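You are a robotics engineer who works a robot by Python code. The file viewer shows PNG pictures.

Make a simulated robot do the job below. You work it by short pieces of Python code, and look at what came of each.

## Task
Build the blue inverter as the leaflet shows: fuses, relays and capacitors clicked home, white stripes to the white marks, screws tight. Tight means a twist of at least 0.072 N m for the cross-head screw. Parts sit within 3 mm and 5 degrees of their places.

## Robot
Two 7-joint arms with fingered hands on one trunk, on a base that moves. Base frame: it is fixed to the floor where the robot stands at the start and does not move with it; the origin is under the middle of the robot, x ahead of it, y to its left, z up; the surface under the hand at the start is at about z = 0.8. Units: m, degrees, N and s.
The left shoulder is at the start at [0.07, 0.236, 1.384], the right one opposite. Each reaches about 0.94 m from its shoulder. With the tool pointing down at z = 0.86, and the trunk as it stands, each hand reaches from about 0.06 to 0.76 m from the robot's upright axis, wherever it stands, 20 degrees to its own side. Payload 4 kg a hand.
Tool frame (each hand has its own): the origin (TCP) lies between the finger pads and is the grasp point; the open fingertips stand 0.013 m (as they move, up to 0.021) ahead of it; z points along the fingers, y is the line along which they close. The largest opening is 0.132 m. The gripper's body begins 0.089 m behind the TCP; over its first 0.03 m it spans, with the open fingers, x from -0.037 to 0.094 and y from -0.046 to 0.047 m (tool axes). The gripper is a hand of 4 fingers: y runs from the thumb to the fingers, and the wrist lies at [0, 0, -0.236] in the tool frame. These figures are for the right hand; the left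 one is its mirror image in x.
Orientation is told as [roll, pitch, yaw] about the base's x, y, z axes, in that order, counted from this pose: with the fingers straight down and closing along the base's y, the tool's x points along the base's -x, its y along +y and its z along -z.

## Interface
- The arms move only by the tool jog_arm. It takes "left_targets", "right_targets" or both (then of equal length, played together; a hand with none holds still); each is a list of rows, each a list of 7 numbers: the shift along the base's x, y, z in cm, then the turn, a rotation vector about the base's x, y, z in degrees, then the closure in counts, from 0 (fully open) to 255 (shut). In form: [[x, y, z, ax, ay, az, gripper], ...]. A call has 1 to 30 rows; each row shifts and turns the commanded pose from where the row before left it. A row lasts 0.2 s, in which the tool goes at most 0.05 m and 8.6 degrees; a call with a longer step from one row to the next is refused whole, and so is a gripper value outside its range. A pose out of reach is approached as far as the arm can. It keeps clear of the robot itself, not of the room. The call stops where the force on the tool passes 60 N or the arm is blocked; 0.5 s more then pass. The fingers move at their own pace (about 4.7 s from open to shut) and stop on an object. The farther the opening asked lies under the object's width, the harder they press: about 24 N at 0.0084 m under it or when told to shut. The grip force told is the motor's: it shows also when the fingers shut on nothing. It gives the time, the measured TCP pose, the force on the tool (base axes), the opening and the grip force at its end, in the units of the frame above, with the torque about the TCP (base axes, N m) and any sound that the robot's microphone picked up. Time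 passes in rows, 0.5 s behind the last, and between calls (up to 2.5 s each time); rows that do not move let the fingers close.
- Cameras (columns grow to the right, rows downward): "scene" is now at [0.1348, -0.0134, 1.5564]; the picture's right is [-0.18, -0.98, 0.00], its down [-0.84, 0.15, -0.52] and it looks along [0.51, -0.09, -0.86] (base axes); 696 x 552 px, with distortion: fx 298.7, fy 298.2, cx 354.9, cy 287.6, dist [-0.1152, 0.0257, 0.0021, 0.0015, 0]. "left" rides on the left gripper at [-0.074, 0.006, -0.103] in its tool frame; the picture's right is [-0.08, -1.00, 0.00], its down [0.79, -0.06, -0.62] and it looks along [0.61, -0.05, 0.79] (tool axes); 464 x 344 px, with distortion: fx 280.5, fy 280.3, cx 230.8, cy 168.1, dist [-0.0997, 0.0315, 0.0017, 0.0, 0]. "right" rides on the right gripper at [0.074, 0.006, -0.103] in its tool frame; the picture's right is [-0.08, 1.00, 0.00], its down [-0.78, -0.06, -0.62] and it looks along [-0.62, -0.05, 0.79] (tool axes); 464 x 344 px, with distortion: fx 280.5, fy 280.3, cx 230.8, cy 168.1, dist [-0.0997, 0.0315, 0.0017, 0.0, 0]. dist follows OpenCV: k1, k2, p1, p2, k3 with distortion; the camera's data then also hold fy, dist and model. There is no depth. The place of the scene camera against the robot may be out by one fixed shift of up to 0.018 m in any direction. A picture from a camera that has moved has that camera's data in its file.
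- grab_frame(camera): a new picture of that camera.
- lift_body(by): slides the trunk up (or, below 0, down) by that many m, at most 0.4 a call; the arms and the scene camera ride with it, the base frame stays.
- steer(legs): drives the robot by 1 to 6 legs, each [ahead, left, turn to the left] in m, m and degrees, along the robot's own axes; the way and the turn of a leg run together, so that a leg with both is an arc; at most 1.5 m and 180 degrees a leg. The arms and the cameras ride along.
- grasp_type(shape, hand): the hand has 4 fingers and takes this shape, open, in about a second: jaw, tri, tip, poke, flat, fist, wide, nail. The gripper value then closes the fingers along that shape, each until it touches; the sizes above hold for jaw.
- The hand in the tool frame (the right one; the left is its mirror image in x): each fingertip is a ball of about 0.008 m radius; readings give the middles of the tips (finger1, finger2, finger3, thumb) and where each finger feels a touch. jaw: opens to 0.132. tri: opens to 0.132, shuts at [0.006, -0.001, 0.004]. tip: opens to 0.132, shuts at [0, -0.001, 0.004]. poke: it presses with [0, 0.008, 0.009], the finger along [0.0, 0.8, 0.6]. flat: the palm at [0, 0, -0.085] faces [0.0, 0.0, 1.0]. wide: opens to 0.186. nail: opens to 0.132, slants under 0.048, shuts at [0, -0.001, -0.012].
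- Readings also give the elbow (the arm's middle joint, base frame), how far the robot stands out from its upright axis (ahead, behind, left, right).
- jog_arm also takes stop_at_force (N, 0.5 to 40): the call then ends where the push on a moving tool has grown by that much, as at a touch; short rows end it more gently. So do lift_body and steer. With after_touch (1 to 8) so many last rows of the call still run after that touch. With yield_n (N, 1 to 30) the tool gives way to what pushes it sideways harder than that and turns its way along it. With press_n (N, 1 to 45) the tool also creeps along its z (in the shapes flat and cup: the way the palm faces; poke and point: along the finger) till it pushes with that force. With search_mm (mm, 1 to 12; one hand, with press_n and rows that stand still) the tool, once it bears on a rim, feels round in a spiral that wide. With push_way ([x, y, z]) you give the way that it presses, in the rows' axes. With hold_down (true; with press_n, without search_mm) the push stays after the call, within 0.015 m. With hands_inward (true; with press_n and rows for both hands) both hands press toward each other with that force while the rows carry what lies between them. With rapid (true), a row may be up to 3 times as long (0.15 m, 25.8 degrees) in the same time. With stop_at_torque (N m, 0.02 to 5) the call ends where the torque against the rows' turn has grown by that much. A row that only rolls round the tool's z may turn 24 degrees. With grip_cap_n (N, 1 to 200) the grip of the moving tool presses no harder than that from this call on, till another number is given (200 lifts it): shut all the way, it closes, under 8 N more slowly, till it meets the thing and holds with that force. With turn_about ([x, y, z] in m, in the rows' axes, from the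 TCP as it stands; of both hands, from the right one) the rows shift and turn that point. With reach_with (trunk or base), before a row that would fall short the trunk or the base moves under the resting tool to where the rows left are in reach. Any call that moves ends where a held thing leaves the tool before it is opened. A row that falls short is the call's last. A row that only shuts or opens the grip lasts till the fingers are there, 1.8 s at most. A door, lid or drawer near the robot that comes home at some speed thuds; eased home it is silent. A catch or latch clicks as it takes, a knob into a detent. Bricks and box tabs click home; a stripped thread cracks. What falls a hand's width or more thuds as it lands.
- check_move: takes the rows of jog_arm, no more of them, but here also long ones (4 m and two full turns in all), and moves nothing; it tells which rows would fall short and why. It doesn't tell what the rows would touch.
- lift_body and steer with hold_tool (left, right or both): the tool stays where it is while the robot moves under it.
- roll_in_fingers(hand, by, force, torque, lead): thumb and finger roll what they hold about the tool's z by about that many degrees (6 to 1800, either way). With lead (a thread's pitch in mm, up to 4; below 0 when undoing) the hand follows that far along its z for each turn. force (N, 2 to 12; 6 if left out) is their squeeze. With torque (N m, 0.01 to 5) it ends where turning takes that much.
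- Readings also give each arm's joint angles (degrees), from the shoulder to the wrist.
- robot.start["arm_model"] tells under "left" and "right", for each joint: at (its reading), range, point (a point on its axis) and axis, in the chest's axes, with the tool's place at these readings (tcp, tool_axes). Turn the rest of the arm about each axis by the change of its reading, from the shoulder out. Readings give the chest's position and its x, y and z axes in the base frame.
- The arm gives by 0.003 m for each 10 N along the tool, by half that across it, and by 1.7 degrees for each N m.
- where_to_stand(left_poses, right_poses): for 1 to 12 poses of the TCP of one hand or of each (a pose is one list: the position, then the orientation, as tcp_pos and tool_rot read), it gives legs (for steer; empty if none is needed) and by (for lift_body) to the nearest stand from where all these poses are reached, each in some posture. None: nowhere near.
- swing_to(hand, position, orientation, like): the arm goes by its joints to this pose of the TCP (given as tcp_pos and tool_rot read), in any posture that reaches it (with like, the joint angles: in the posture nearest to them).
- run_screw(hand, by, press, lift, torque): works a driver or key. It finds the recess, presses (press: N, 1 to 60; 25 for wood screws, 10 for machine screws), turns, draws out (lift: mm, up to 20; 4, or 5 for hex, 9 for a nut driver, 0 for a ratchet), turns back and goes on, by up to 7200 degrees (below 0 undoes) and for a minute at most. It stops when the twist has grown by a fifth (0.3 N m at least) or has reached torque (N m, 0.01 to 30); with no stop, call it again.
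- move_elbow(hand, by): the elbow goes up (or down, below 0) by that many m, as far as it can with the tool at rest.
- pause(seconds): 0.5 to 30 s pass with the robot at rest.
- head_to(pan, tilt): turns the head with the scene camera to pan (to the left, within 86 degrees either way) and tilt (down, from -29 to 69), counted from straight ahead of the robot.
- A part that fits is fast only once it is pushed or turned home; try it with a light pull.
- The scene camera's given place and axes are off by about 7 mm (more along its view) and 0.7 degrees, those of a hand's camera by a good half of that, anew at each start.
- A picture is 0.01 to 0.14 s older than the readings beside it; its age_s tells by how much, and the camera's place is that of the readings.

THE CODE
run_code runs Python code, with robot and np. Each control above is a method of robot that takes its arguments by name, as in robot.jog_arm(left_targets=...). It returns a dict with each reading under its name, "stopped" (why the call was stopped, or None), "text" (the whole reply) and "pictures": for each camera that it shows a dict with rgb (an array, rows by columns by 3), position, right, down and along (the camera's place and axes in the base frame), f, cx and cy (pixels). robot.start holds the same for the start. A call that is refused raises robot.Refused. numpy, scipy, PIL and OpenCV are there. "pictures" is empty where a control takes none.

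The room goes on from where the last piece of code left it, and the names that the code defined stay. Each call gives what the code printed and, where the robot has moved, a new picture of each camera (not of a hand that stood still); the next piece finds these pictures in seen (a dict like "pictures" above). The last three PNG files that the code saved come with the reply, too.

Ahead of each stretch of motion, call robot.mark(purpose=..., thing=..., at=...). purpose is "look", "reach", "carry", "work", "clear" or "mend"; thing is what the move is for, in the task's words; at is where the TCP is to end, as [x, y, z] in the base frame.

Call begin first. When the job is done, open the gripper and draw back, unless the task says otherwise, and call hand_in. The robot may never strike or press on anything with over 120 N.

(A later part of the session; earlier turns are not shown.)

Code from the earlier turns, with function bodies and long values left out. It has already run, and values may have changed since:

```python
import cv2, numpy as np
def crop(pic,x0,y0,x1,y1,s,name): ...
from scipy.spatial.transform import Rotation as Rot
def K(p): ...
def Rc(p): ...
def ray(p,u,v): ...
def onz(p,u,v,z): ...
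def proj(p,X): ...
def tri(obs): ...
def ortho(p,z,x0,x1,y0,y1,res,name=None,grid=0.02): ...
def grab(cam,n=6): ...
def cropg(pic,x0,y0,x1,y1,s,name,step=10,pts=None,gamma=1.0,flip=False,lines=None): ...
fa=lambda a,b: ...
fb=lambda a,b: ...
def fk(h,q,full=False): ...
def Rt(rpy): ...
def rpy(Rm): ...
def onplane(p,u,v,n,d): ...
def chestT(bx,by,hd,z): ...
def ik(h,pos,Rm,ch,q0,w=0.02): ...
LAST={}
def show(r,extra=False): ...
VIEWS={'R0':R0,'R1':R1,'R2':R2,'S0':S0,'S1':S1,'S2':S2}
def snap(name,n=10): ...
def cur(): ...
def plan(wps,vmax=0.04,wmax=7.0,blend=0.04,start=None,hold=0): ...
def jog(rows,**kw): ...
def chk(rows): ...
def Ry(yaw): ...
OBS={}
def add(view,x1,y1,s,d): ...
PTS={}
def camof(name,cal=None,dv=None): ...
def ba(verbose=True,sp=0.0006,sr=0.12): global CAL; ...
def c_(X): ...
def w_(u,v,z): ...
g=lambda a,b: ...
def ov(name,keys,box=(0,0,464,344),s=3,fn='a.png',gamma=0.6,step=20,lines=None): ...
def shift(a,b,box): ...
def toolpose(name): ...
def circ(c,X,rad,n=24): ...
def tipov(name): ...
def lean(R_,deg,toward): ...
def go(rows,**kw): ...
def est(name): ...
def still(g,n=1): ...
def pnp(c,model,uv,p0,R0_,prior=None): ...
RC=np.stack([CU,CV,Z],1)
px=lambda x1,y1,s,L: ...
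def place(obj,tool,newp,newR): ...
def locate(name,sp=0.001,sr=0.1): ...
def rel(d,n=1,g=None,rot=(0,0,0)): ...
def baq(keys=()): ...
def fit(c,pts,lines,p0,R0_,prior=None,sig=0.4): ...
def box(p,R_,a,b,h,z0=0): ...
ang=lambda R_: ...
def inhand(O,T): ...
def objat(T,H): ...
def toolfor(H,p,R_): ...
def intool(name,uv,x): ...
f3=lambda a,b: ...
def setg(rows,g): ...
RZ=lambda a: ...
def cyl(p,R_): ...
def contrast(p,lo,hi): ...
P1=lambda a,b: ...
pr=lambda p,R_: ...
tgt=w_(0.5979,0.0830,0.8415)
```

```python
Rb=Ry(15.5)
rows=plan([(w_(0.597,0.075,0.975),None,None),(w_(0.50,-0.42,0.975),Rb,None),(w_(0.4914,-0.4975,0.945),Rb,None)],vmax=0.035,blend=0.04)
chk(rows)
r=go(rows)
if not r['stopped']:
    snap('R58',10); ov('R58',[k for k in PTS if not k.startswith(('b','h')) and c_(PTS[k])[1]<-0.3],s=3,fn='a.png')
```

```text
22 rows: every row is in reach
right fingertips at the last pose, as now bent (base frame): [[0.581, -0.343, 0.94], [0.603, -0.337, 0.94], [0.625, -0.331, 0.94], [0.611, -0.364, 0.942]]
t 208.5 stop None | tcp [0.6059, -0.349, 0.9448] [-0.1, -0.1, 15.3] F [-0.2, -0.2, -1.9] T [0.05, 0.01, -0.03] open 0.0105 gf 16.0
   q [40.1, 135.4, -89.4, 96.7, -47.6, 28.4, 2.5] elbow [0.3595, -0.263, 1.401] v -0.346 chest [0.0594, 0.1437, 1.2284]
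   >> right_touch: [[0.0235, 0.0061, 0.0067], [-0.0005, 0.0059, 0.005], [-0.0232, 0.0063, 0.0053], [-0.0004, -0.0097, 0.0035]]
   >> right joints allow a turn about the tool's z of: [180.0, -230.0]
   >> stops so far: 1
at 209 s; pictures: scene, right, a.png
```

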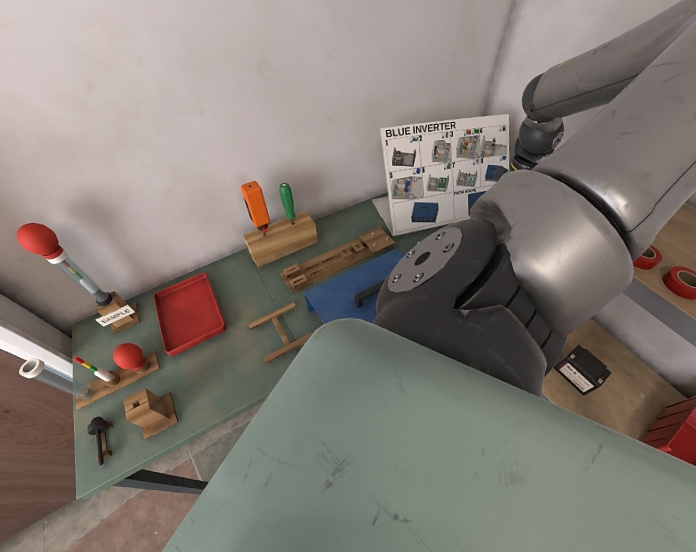

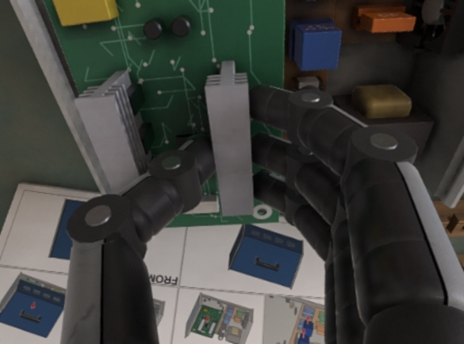

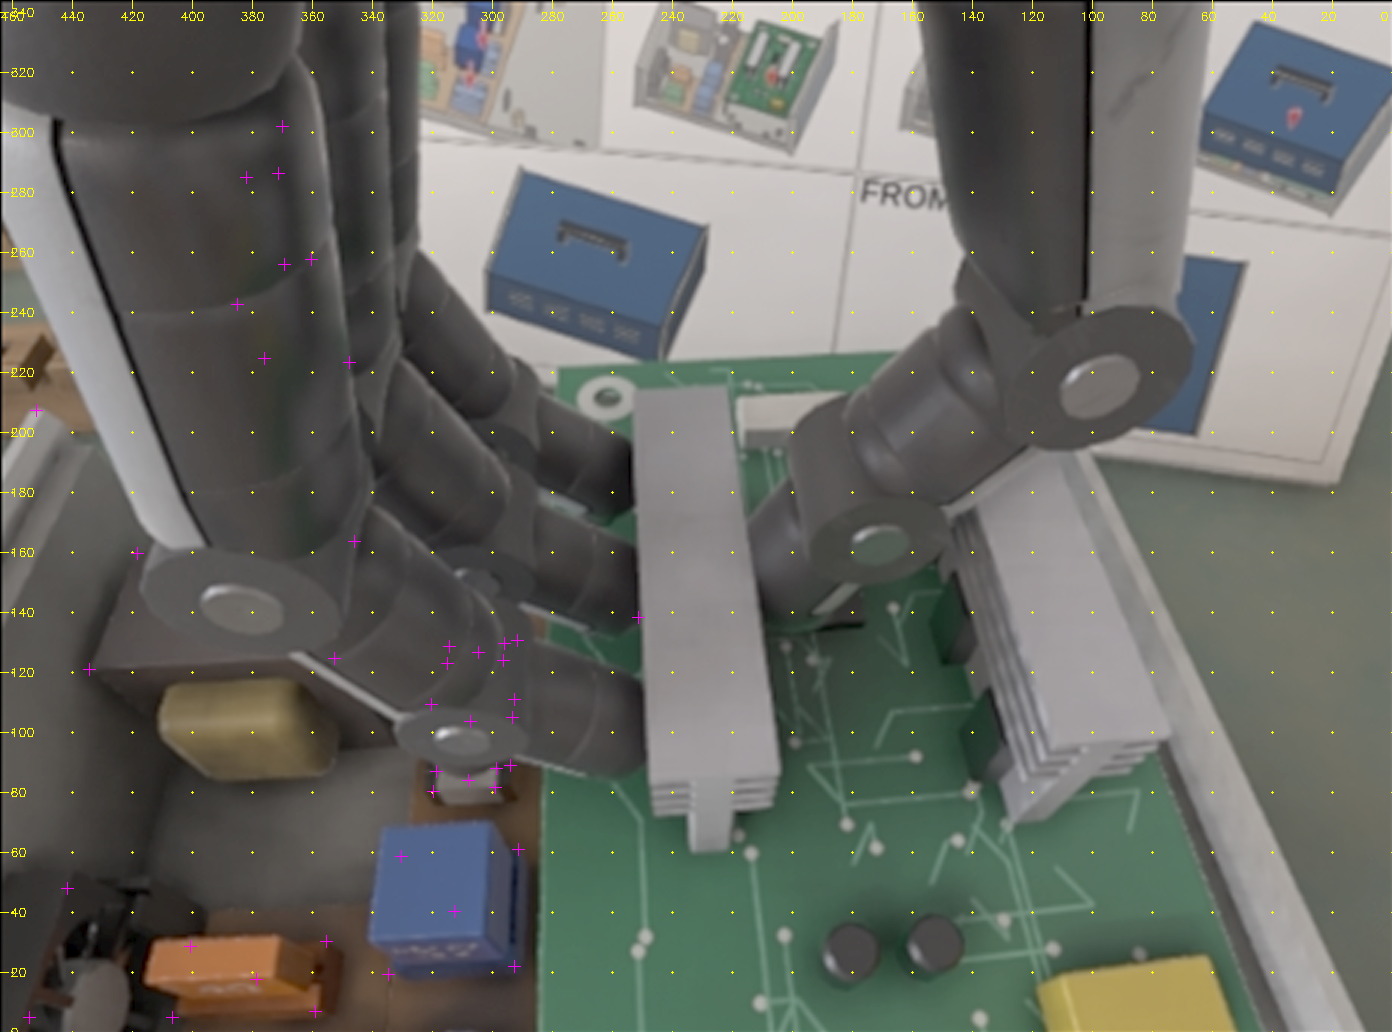

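```python
def track(a,b,uv,h=7,sr=10,init=None):
    A=cv2.cvtColor(VIEWS[a]['rgb'],cv2.COLOR_RGB2GRAY).astype(np.float32); B=cv2.cvtColor(VIEWS[b]['rgb'],cv2.COLOR_RGB2GRAY).astype(np.float32)
    init=uv if init is None else init; k=4
    def sub(I,c,h):
        M=np.array([[k,0,-(c[0]-h)*k],[0,k,-(c[1]-h)*k]],np.float32); return cv2.warpAffine(I,M,(2*h*k+1,2*h*k+1),flags=cv2.INTER_CUBIC,borderMode=cv2.BORDER_REPLICATE)
    T=sub(A,uv,h); S=sub(B,init,h+sr); m=cv2.matchTemplate(S,T,cv2.TM_CCOEFF_NORMED); _,mx,_,(x,y)=cv2.minMaxLoc(m)
    dx=dy=0
    if 0<x<m.shape[1]-1 and 0<y<m.shape[0]-1:
        dx=.5*(m[y,x-1]-m[y,x+1])/(m[y,x-1]-2*m[y,x]+m[y,x+1]); dy=.5*(m[y-1,x]-m[y+1,x])/(m[y-1,x]-2*m[y,x]+m[y+1,x])
    return np.array([init[0]+(x+dx)/k-sr,init[1]+(y+dy)/k-sr]),mx
print(np.round(RC,3))
B0=(w_(0.598,0.0571,0.812),Rot.from_euler('z',-0.35,degrees=True).as_matrix()@RC)
BM={}
for (v,k),uv in OBS.items():
    if v=='R55' and k!='bd15':
        X=onz(camof('R55'),*uv,0.846 if k[0]=='h' else 0.812); BM[k]=B0[1].T@(X-B0[0])
print({k:np.round(v*1e3,1).tolist() for k,v in BM.items() if not k.startswith('bd')})
def boardpose(name,guess,keys=('bd1','bd2','bd3','bd4','bd5','bd6','bd7','bd8','bd9','bd10','bd11','bd12','bh_fl','hl_fl','hl_fr','hl_nr','hr_nr'),sr=8):
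    c=camof(name); pts=[]
    for k in keys:
        uv,q=track('R55',name,OBS[('R55',k)],h=5,sr=sr,init=proj(c,guess[0]+guess[1]@BM[k])[0])
        if q>0.85: pts.append((BM[k],uv))
        else: print('skip',k,round(q,2))
    return fit(c,pts,[],*guess)
H0=inhand(B0,toolpose('R55')); H0=(H0[0]+[0,-0.0025,0],H0[1])
for n in ('R56','R57','R58'):
    O=boardpose(n,objat(toolpose(n),H0),sr=3); H0=inhand(O,toolpose(n)); print(n,c_(O[0]),ang(O[1]),np.round(H0[0]*1e3,1))
c=camof('R58')
for k in PTS:
    if not k.startswith(('b','h')) and c_(PTS[k])[1]<-0.3:
        uv=proj(c,PTS[k])[0]
        if 0<uv[0]<464 and 0<uv[1]<344: print(k,np.round(uv,1),c_(PTS[k]))
ov('R58',[k for k in PTS if not k.startswith(('b','h')) and c_(PTS[k])[1]<-0.3],box=(280,0,464,130),s=7,fn='a.png')
```

```text
[[ 0.964 -0.267  0.   ]
 [ 0.267  0.964  0.   ]
 [ 0.     0.     1.   ]]
{'hl_nl': [-34.2, 34.2, 34.0], 'hl_nr': [-34.4, 17.7, 34.0], 'hr_nr': [-34.1, -34.6, 34.0], 'bh_fl': [68.1, 40.7, 0.0], 'b_fl': [79.5, 52.1, 0.0], 'hl_fl': [34.4, 34.1, 34.0], 'hl_fr': [34.4, 17.7, 34.0]}
fit res [ 0.  -0.1 -0.  -0.1 -0.  -0.  -0.  -0.  -0.  -0.1 -0.   0.1 -0.   0.1 -0.   0.1  0.  -0.1  0.  -0.  -0.  -0.   0.  -0.1  0.2  0.1 -0.6  0.1 -0.1 -0.   0.3
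 -0.2  0.2  0.3] sd mm [0.1 0.1 0.2] deg [0.2 0.2 0.1]
R56 [0.5987 0.0554 0.8121] [-0.2  -0.08 -0.34] [  0.7 -27.5  29.6]
fit res [ 0.1 -0.1  0.1 -0.2  0.  -0.1 -0.   0.1 -0.   0.  -0.   0.1  0.   0.2 -0.2  0.2  0.1 -0.   0.1  0.2  0.  -0.1 -0.1 -0.1  0.3  0.1 -0.9 -0.2 -0.1 -0.1  0.3
 -0.3  0.1  0.2] sd mm [0.1 0.1 0.2] deg [0.2 0.2 0.1]
R57 [0.5974 0.055  0.8521] [ 0.14 -0.61 -0.13] [  0.4 -27.3  29.7]
skip hl_fr 0.77
skip hr_nr 0.7
fit res [ 0.2 -0.2  0.2 -0.2  0.1 -0.1  0.   0.2  0.   0.1 -0.1  0.3 -0.1  0.3 -0.4  0.1  0.2  0.1  0.3  0.2  0.1 -0.1 -0.1 -0.   0.4  0.4 -1.1 -0.9  0.2 -0.1] sd mm [0.1 0.1 0.2] deg [0.2 0.2 0.1]
R58 [ 0.4914 -0.5246  0.9155] [ 0.16 -1.68 -0.05] [ -0.1 -27.3  29.8]
fan_nbl [369.3 256.1] [ 0.8045 -0.3081  0.8012]
fan_nbr [360.3 257.7] [ 0.8078 -0.3216  0.8009]
fan_tfr [370.1 302.1] [ 0.8555 -0.3121  0.8505]
fan_tnl [381.9 285.2] [ 0.8038 -0.3079  0.8506]
fan_tnr [371.3 286.4] [ 0.8068 -0.3223  0.8497]
leaf_bl [347.6 223.4] [ 0.7164 -0.3605  0.805 ]
org [378.6  17.6] [ 0.4597 -0.3884  0.8261]
rel_f [312.7  40.5] [ 0.473  -0.4369  0.8289]
scr2 [384.9 242.5] [ 0.7457 -0.3071  0.8191]
scr3 [376.  224.5] [ 0.7054 -0.3298  0.8188]
so_fl [251.4 138.3] [ 0.5592 -0.486   0.8247]
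tr_fl [418.5 159.8] [ 0.5625 -0.3486  0.8681]
tr_fr [346.1 163.6] [ 0.5598 -0.4116  0.8705]
tr_nl [434.4 121. ] [ 0.5253 -0.3487  0.8686]
tr_nr [352.7 124.6] [ 0.5253 -0.4114  0.8675]
wl_top_far [452.  207.3] [ 0.5859 -0.3305  0.9018]
wm_f [304.6 126.6] [ 0.5487 -0.4373  0.8272]
wm_n [308.1  84.1] [ 0.5083 -0.4373  0.827 ]
grille [454.4   5.1] [ 0.4516 -0.3424  0.8382]
org_lf [400.6  28.7] [ 0.4679 -0.3704  0.8276]
org_ln [406.7   4.9] [ 0.4516 -0.3705  0.8282]
sl_f [441.6  48. ] [ 0.4796 -0.343   0.8411]
org_rf [355.4  30.3] [ 0.4673 -0.4054  0.8288]
org_rn [359.    6.9] [ 0.4515 -0.4052  0.8282]
csn_e [307.3 103.5] [ 0.5253 -0.4369  0.8282]
csn_lf [320.4 109.2] [ 0.5313 -0.4252  0.8286]
csn_rf [292.8 111.1] [ 0.5317 -0.4491  0.8283]
rsf_lf [330.2  58.8] [ 0.4878 -0.4218  0.8284]
rsf_ln [334.7  19.5] [ 0.4592 -0.4215  0.8277]
wf_lf [314.2 128.7] [ 0.5507 -0.4287  0.8285]
wf_ln [314.9 123. ] [ 0.5447 -0.4287  0.8288]
wf_rf [295.9 129.6] [ 0.5506 -0.4454  0.8284]
wf_rn [296.3 124. ] [ 0.5446 -0.4454  0.8287]
wn_lf [318.7  87. ] [ 0.5107 -0.4287  0.8287]
wn_ln [319.5  80.2] [ 0.5049 -0.4286  0.8286]
wn_rf [298.6  88. ] [ 0.5106 -0.4454  0.8285]
wn_rn [299.1  81.5] [ 0.5049 -0.4453  0.8287]
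csf_g1 [291.6 130.7] [ 0.5511 -0.4493  0.8289]
csn_g1 [294.1  89. ] [ 0.5113 -0.449   0.8282]
csn_g2 [293.3 104.9] [ 0.5257 -0.449   0.8285]
rsf_rf [291.2  61.1] [ 0.4878 -0.4524  0.8286]
rsf_rn [292.7  22.1] [ 0.4593 -0.4522  0.828 ]
at 209 s; pictures: a.png
```

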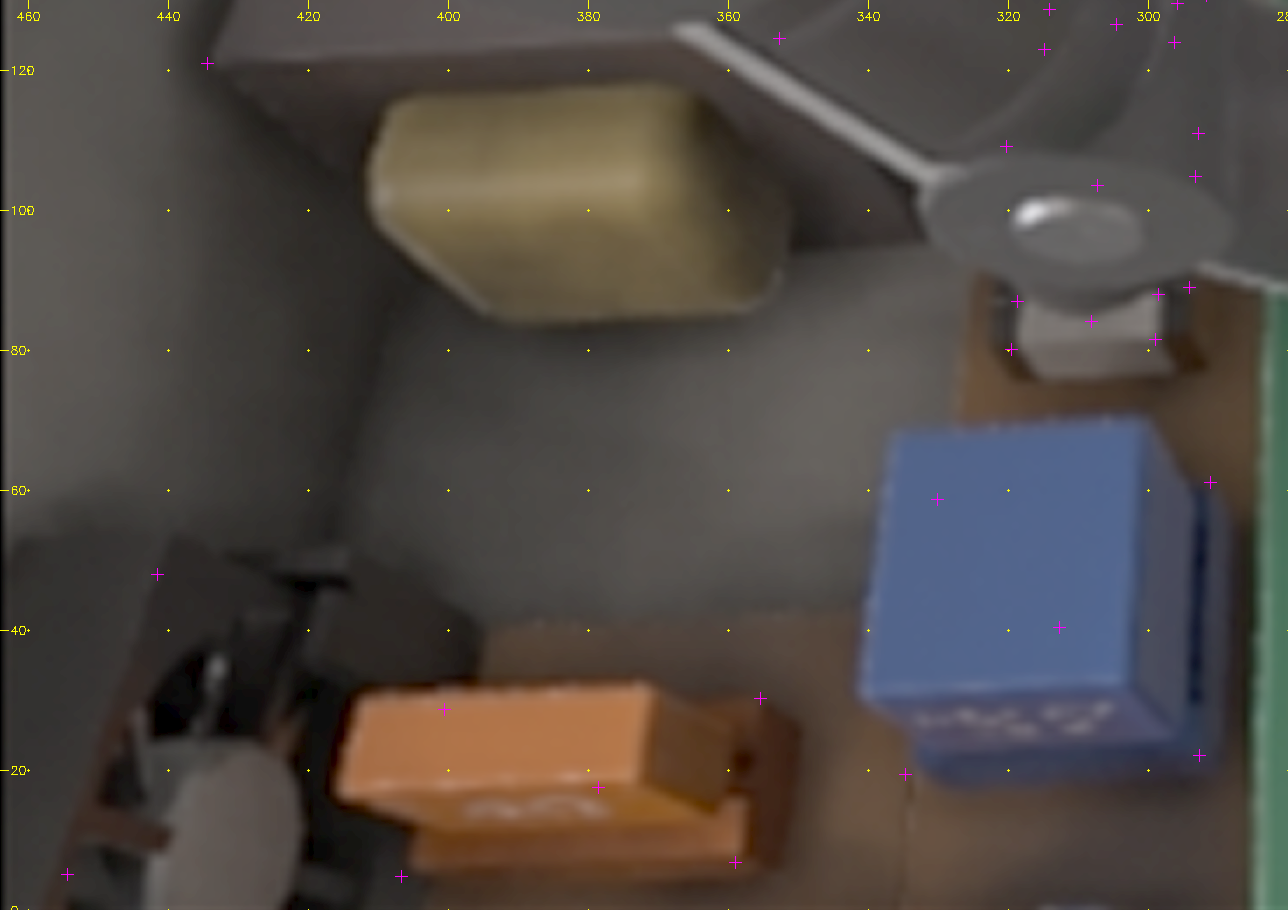

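```python
add('R58',464,130,7,{'tr_nl':(213,66),'wn_ln':(1018,346),'wn_rn':(1162,339),'org_rf':(766,700),'rsf_rf':(1217,483),'rsf_rn':(1206,752)})
T=locate('R58'); print(c_(objat(T,H0)[0]))
Rgoal=RC@Rot.from_euler('y',-0.3,degrees=True).as_matrix()
p1,R1=toolfor(H0,w_(0.4914,-0.5264,0.8265+0.018),Rgoal)
r=go(plan([(p1+[0,0,0.06],R1,None),(p1,R1,None)],start=T,vmax=0.02))
if not r['stopped']:
    snap('R59',10); O=boardpose('R59',objat(toolpose('R59'),H0),sr=3); print(c_(O[0]),ang(O[1]))
    ov('R59',[k for k in PTS if not k.startswith(('b','h')) and c_(PTS[k])[1]<-0.3],s=3,fn='a.png')
```

```text
R58 located [-0.2  0.6  0. ] [ 0.04  0.02 -0.04] rms 0.22 vs tcp reading [0.3 1.8 0.4]
[ 0.4914 -0.524   0.9155]
t 210.0 stop None | tcp [0.6087, -0.3511, 0.8721] [-0.4, 1.5, 15.6] F [-0.3, 0.3, -2.0] T [0.07, -0.01, 0.01] open 0.0105 gf 15.9
   q [42.9, 127.2, -97.2, 93.4, -42.7, 23.4, 3.9] elbow [0.3897, -0.2749, 1.3597] v -0.365 chest [0.0596, 0.1436, 1.2284]
   >> right_touch: [[0.0232, 0.0056, 0.0058], [-0.0002, 0.0055, 0.0049], [-0.0226, 0.0053, 0.0058], [-0.0007, -0.0101, 0.0028]]
   >> right joints allow a turn about the tool's z of: [180.0, -230.0]
   >> stops so far: 1
skip hl_fr 0.81
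fit res [ 0.3 -0.1  0.2 -0.2  0.1 -0.1  0.   0.2  0.1  0.1 -0.1  0.3 -0.1  0.3 -0.3  0.1  0.2  0.1  0.3  0.2  0.2 -0.1 -0.  -0.1  0.5  0.5 -1.2 -1.1  0.2 -0.3 -0.3
  0.3] sd mm [0.1 0.1 0.2] deg [0.2 0.2 0.1]
[ 0.492  -0.5264  0.8439] [-0.07 -0.24  0.33]
at 210 s; pictures: scene, right, a.png
```

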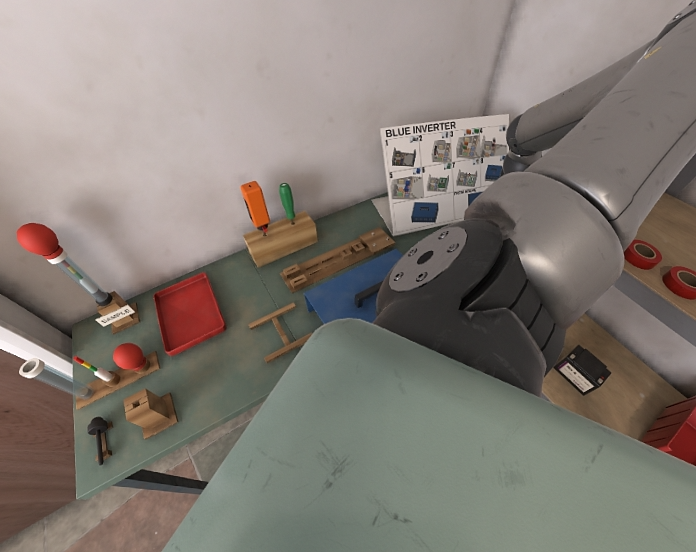

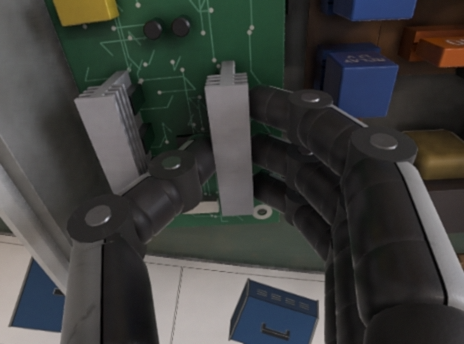

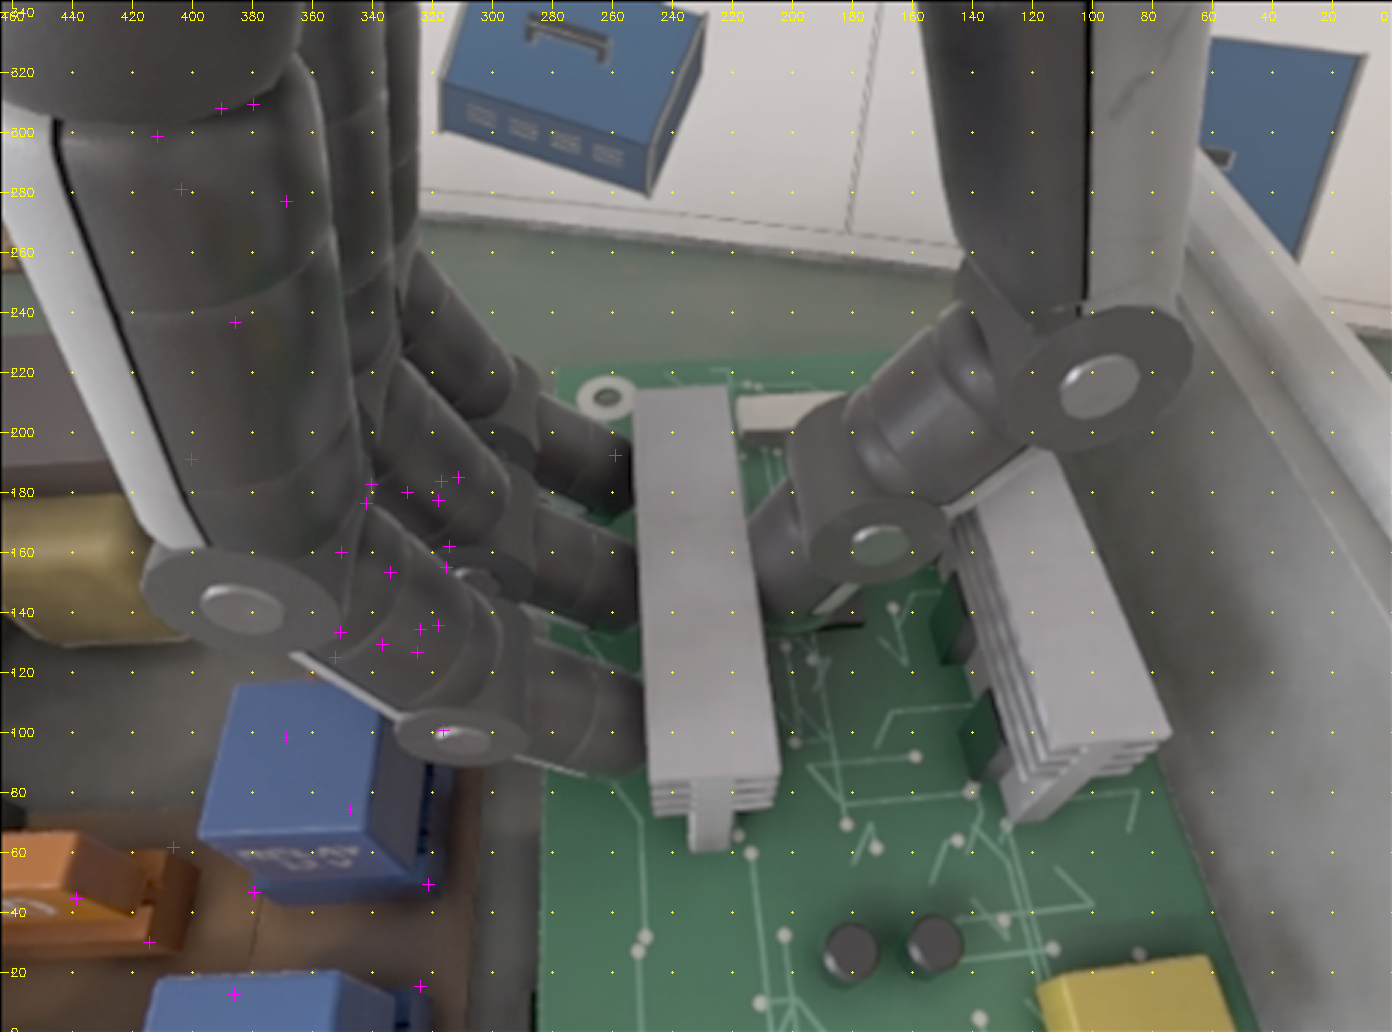

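```python
ov('R59',[k for k in PTS if not k.startswith(('b','h')) and c_(PTS[k])[1]<-0.3],box=(280,0,464,130),s=7,fn='a.png')
c=camof('R59')
for k in PTS:
    if k.startswith(('org','rs')): print(k,np.round((np.array([464,130])-proj(c,PTS[k])[0])*7))
```

```text
org [177. 597.]
org_lf [-21. 491.]
org_ln [-117.  715.]
org_rf [404. 478.]
org_rn [348. 699.]
rsf_lf [667. 223.]
rsf_ln [593. 583.]
rsn_lf [546. 822.]
rsn_ln [ 439. 1325.]
rsf_rf [1034.  205.]
rsf_rn [999. 564.]
rsn_rf [979. 802.]
rsn_rn [ 934. 1292.]
at 210 s; pictures: a.png
```

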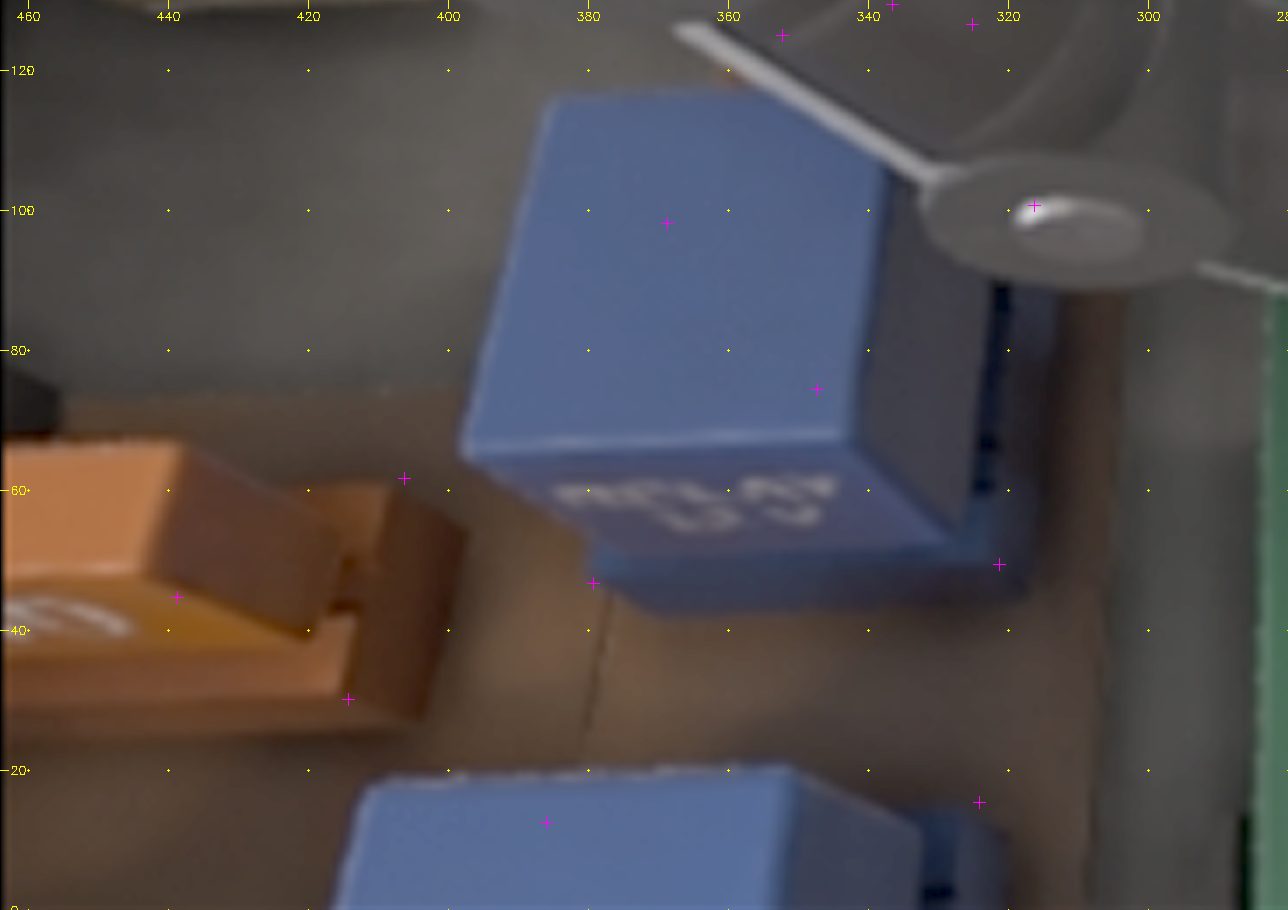

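```python
add('R59',464,130,7,{'org_rf':(394,481),'org_rn':(344,693),'rsf_ln':(586,577),'rsf_rn':(987,563),'rsn_rf':(967,805)})
T=locate('R59'); O=boardpose('R59',objat(T,H0),sr=3); H0=inhand(O,T); print(c_(O[0]),ang(O[1]))
d=w_(0.4914,-0.5264,O[0][2]-0.004)-O[0]
rows=rel(d,1,rot=(0,0,-0.25))+rel((0,0,-0.018),9)
r=jog(rows,stop_at_force=3.5)
snap('R60',10); O=boardpose('R60',objat(toolpose('R60'),H0),sr=4); print(c_(O[0]),ang(O[1]))
ov('R60',['so_fl'],s=3,fn='a.png')
```

```text
R59 located [ 0.1 -1.   0.6] [-0.01  0.    0.03] rms 0.47 vs tcp reading [-0.6  1.1  2. ]
skip hl_fr 0.81
fit res [ 0.3 -0.1  0.2 -0.2  0.1 -0.1  0.   0.2  0.1  0.2 -0.1  0.3 -0.1  0.3 -0.3  0.1  0.2  0.1  0.3  0.2  0.1 -0.1 -0.  -0.1  0.5  0.5 -1.2 -1.1  0.2 -0.3 -0.3
  0.3] sd mm [0.1 0.1 0.2] deg [0.2 0.2 0.1]
[ 0.4918 -0.5273  0.8445] [-0.07 -0.24  0.36]
t 212.6 stop stopped in row 10 (right hand): the force on the tool changed by as much as was asked; the commanded pose now lies on the row's line, as far along as the tool got | tcp [0.6066, -0.3498, 0.8547] [-0.6, 1.4, 15.7] F [0.2, 1.4, -1.0] T [0.02, -0.04, 0.02] open 0.0115 gf 16.9
   q [44.0, 125.5, -99.6, 92.9, -40.9, 22.1, 4.5] elbow [0.3977, -0.2766, 1.3521] v -0.368 chest [0.0595, 0.1439, 1.2283]
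   >> right_touch: [[0.0227, 0.0056, 0.0051], [-0.0004, 0.0059, 0.0056], [-0.0223, 0.0059, 0.0048], [-0.0001, -0.0094, 0.0029]]
   >> right joints allow a turn about the tool's z of: [180.0, -230.0]
   >> stops so far: 1
   >> stopped in row 10 (right hand): the force on the tool changed by as much as was asked; the commanded pose now lies on the row's line, as far along as the tool got
fit res [ 0.3 -0.   0.2 -0.1  0.1 -0.1  0.   0.1 -0.   0.1 -0.1  0.2 -0.1  0.2 -0.3  0.   0.2  0.1  0.2  0.2  0.1 -0.1 -0.1 -0.1  0.5  0.5 -1.2 -0.9  0.1 -0.1  0.2
 -0.3 -0.1  0.3] sd mm [0.1 0.1 0.2] deg [0.2 0.2 0.1]
[ 0.4914 -0.5251  0.8259] [-0.06 -0.09  0.02]
at 213 s; pictures: scene, right, a.png
```

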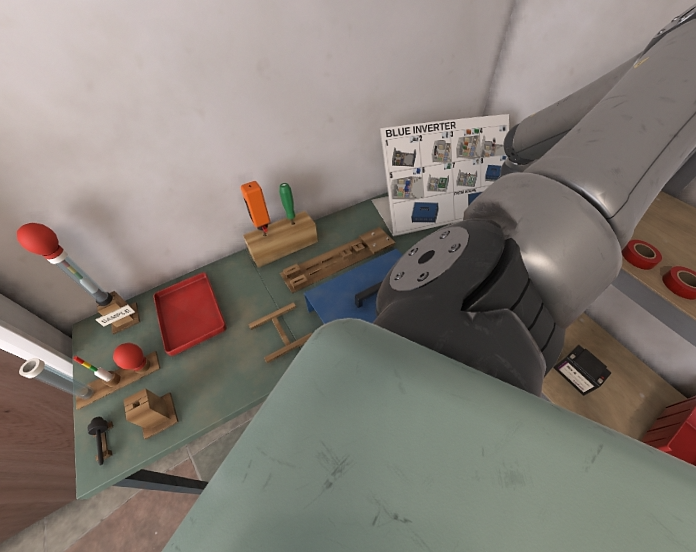

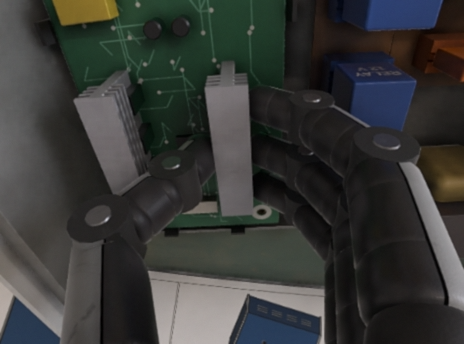

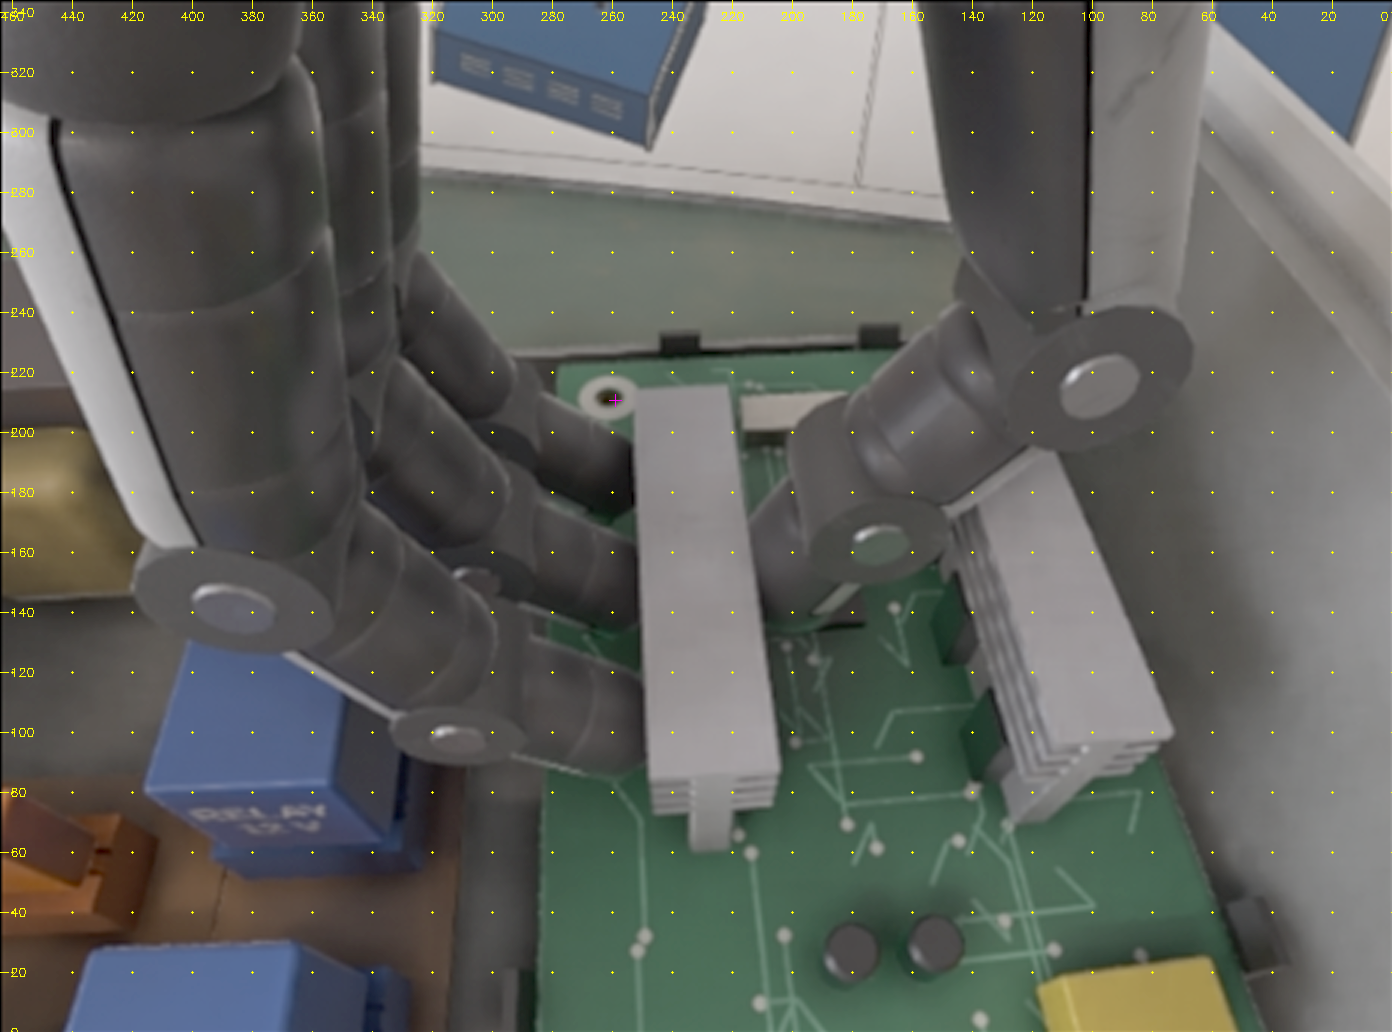

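```python
snap('R60',24)
cropg(VIEWS['R60'],225,195,285,240,20,'a.png',5,gamma=0.5,flip=True)
ov('R60',[k for k in PTS if not k.startswith(('b','h')) and c_(PTS[k])[1]<-0.3],box=(280,0,464,130),s=7,fn='b.png')
c=camof('R60')
for k in PTS:
    if k.startswith(('org','rs')): print(k,np.round((np.array([464,130])-proj(c,PTS[k])[0])*7))
```

```text
org [ 42. 526.]
org_lf [-175.  412.]
org_ln [-298.  658.]
org_rf [295. 394.]
org_rn [224. 636.]
rsf_lf [592. 120.]
rsf_ln [500. 509.]
rsn_lf [440. 772.]
rsn_ln [ 297. 1343.]
rsf_rf [995.  99.]
rsf_rn [950. 488.]
rsn_rf [924. 749.]
rsn_rn [ 865. 1302.]
at 213 s; pictures: a.png, b.png
```

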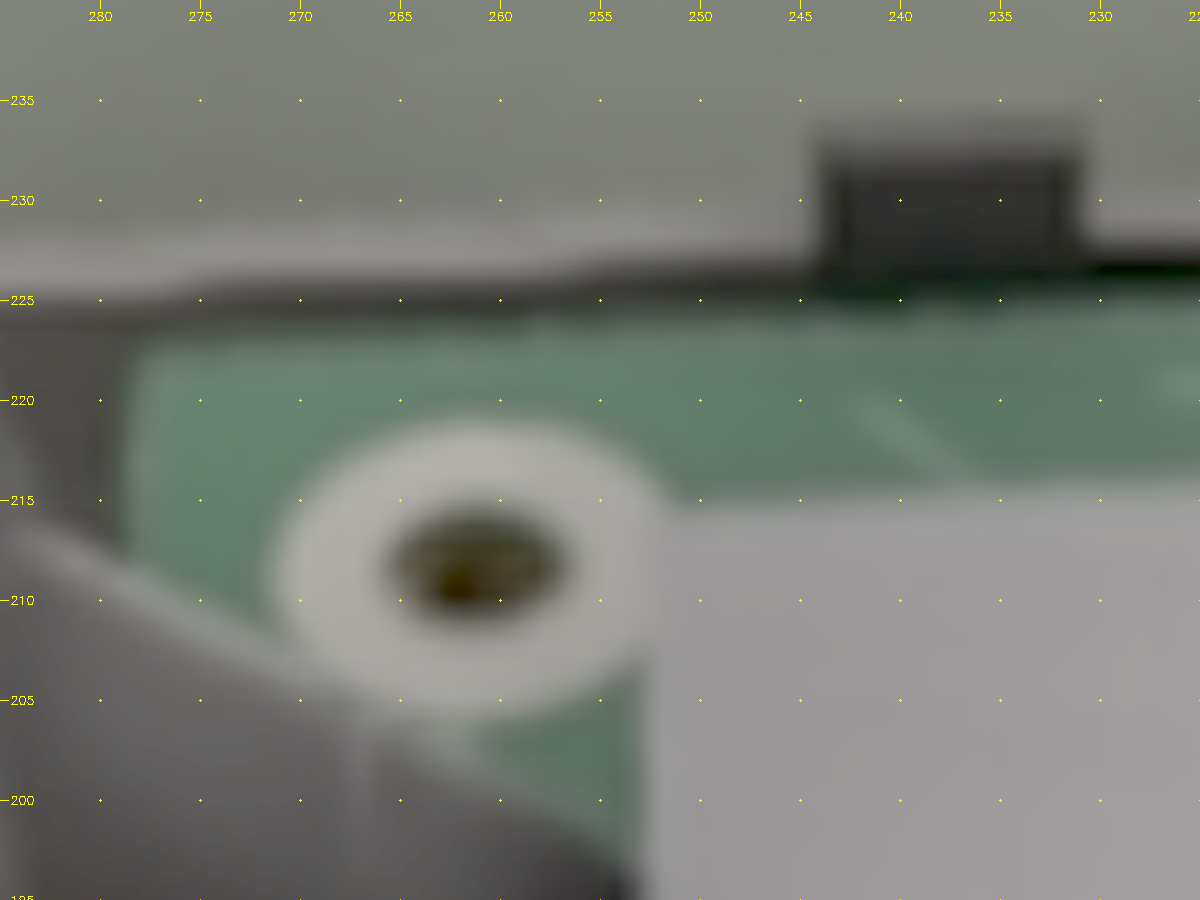

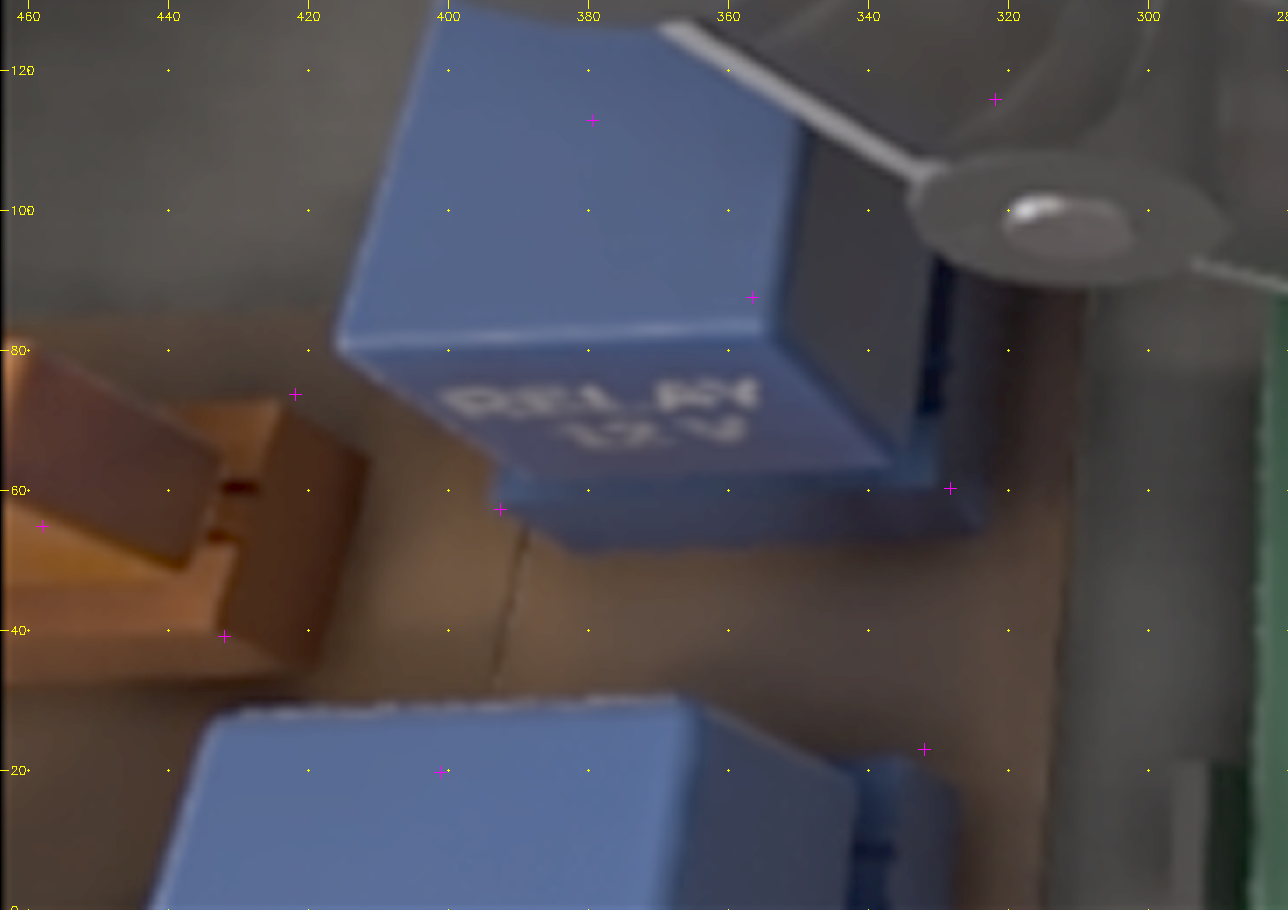

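```python
S=grab('scene',24); VIEWS['S60']=S
cropg(S,225,165,330,275,9,'a.png',10,gamma=0.8)
od=w_(0.856,-0.022,0.97)
for n in VIEWS:
    if n[0]=='R':
        c=camof(n); z=(od-c['position'])@c['along']
        if z>0:
            P=proj(c,[od+[0,0,dz] for dz in(-0.09,0,0.07)])
            d=(od-c['position']); a=np.degrees(np.arccos(z/np.linalg.norm(d)))
            vis=[0<u<464 and 0<v<344 for u,v in P]
            if any(vis) and a<55: print(n,np.round(P).tolist(),round(float(np.linalg.norm(d)),2),c_(c['position']))
print([n for n in VIEWS if n[0]!='R'])
```

```text
R3 [[177.0, 167.0], [168.0, 208.0], [158.0, 252.0]] 0.39 [ 0.5655 -0.0161  1.2327]
R6 [[188.0, 245.0], [180.0, 311.0], [170.0, 384.0]] 0.35 [ 0.8427 -0.3419  1.1089]
R7 [[178.0, 325.0], [164.0, 432.0], [141.0, 598.0]] 0.32 [ 0.8427 -0.3428  1.0048]
R12 [[17.0, 305.0], [-18.0, 370.0], [-63.0, 447.0]] 0.59 [ 0.448  -0.4414  1.0531]
R15 [[9.0, 316.0], [-29.0, 385.0], [-83.0, 471.0]] 0.59 [ 0.4443 -0.4456  1.0397]
R24 [[4.0, 339.0], [-41.0, 416.0], [-118.0, 529.0]] 0.6 [ 0.461  -0.4675  1.0404]
R27 [[49.0, 185.0], [-86.0, 364.0], [-11754.0, 12425.0]] 0.15 [ 0.7419 -0.12    0.9991]
R38 [[249.0, 324.0], [263.0, 441.0], [287.0, 644.0]] 0.3 [ 0.687  -0.2625  0.9958]
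R54 [[160.0, 334.0], [142.0, 437.0], [112.0, 595.0]] 0.35 [0.5228 0.0857 1.004 ]
['S0', 'S1', 'S2', 'S3', 'S4', 'S6', 'S8', 'S19', 'S34', 'S60']
at 213 s; pictures: a.png
```

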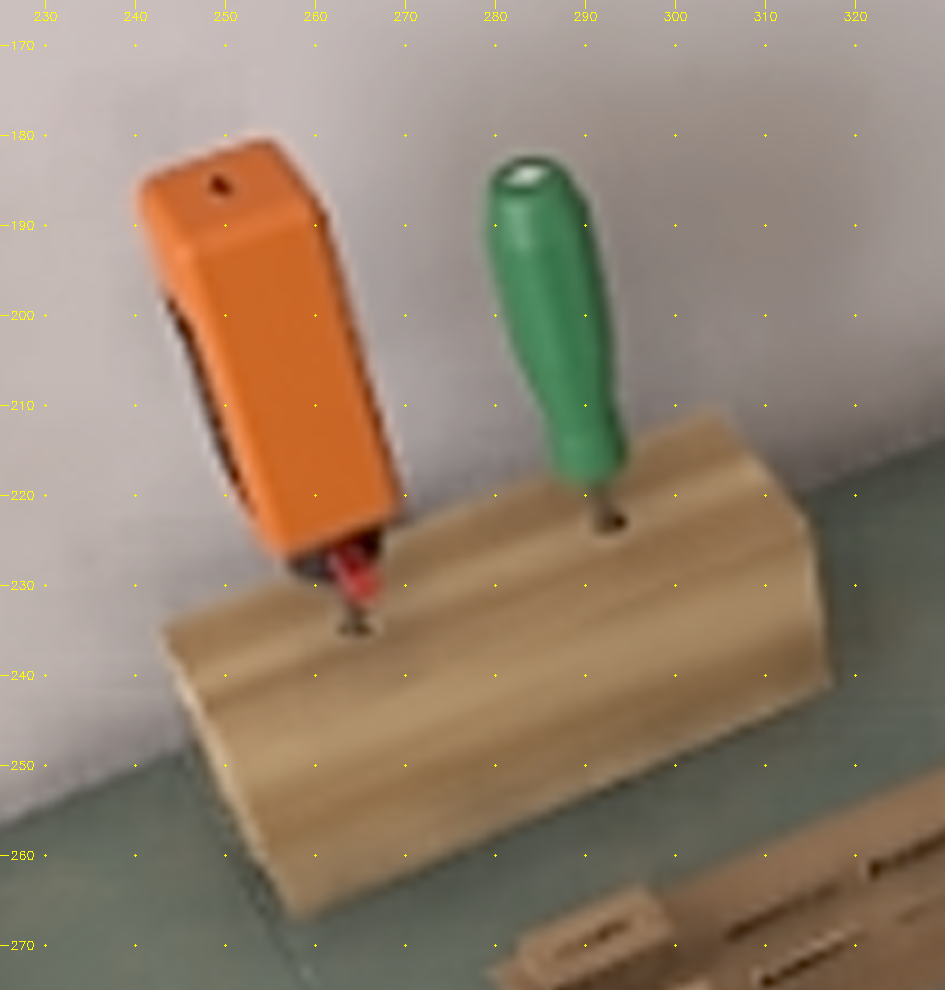

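```python
cropg(VIEWS['R3'],120,140,220,280,7,'a.png',10,gamma=0.8,flip=True)
cropg(VIEWS['R6'],130,210,240,344,7,'b.png',10,gamma=0.8,flip=True)
cropg(VIEWS['R27'],0,140,150,344,5,'c.png',10,gamma=0.8,flip=True);
```

```text
at 213 s; pictures: a.png, b.png, c.png
```

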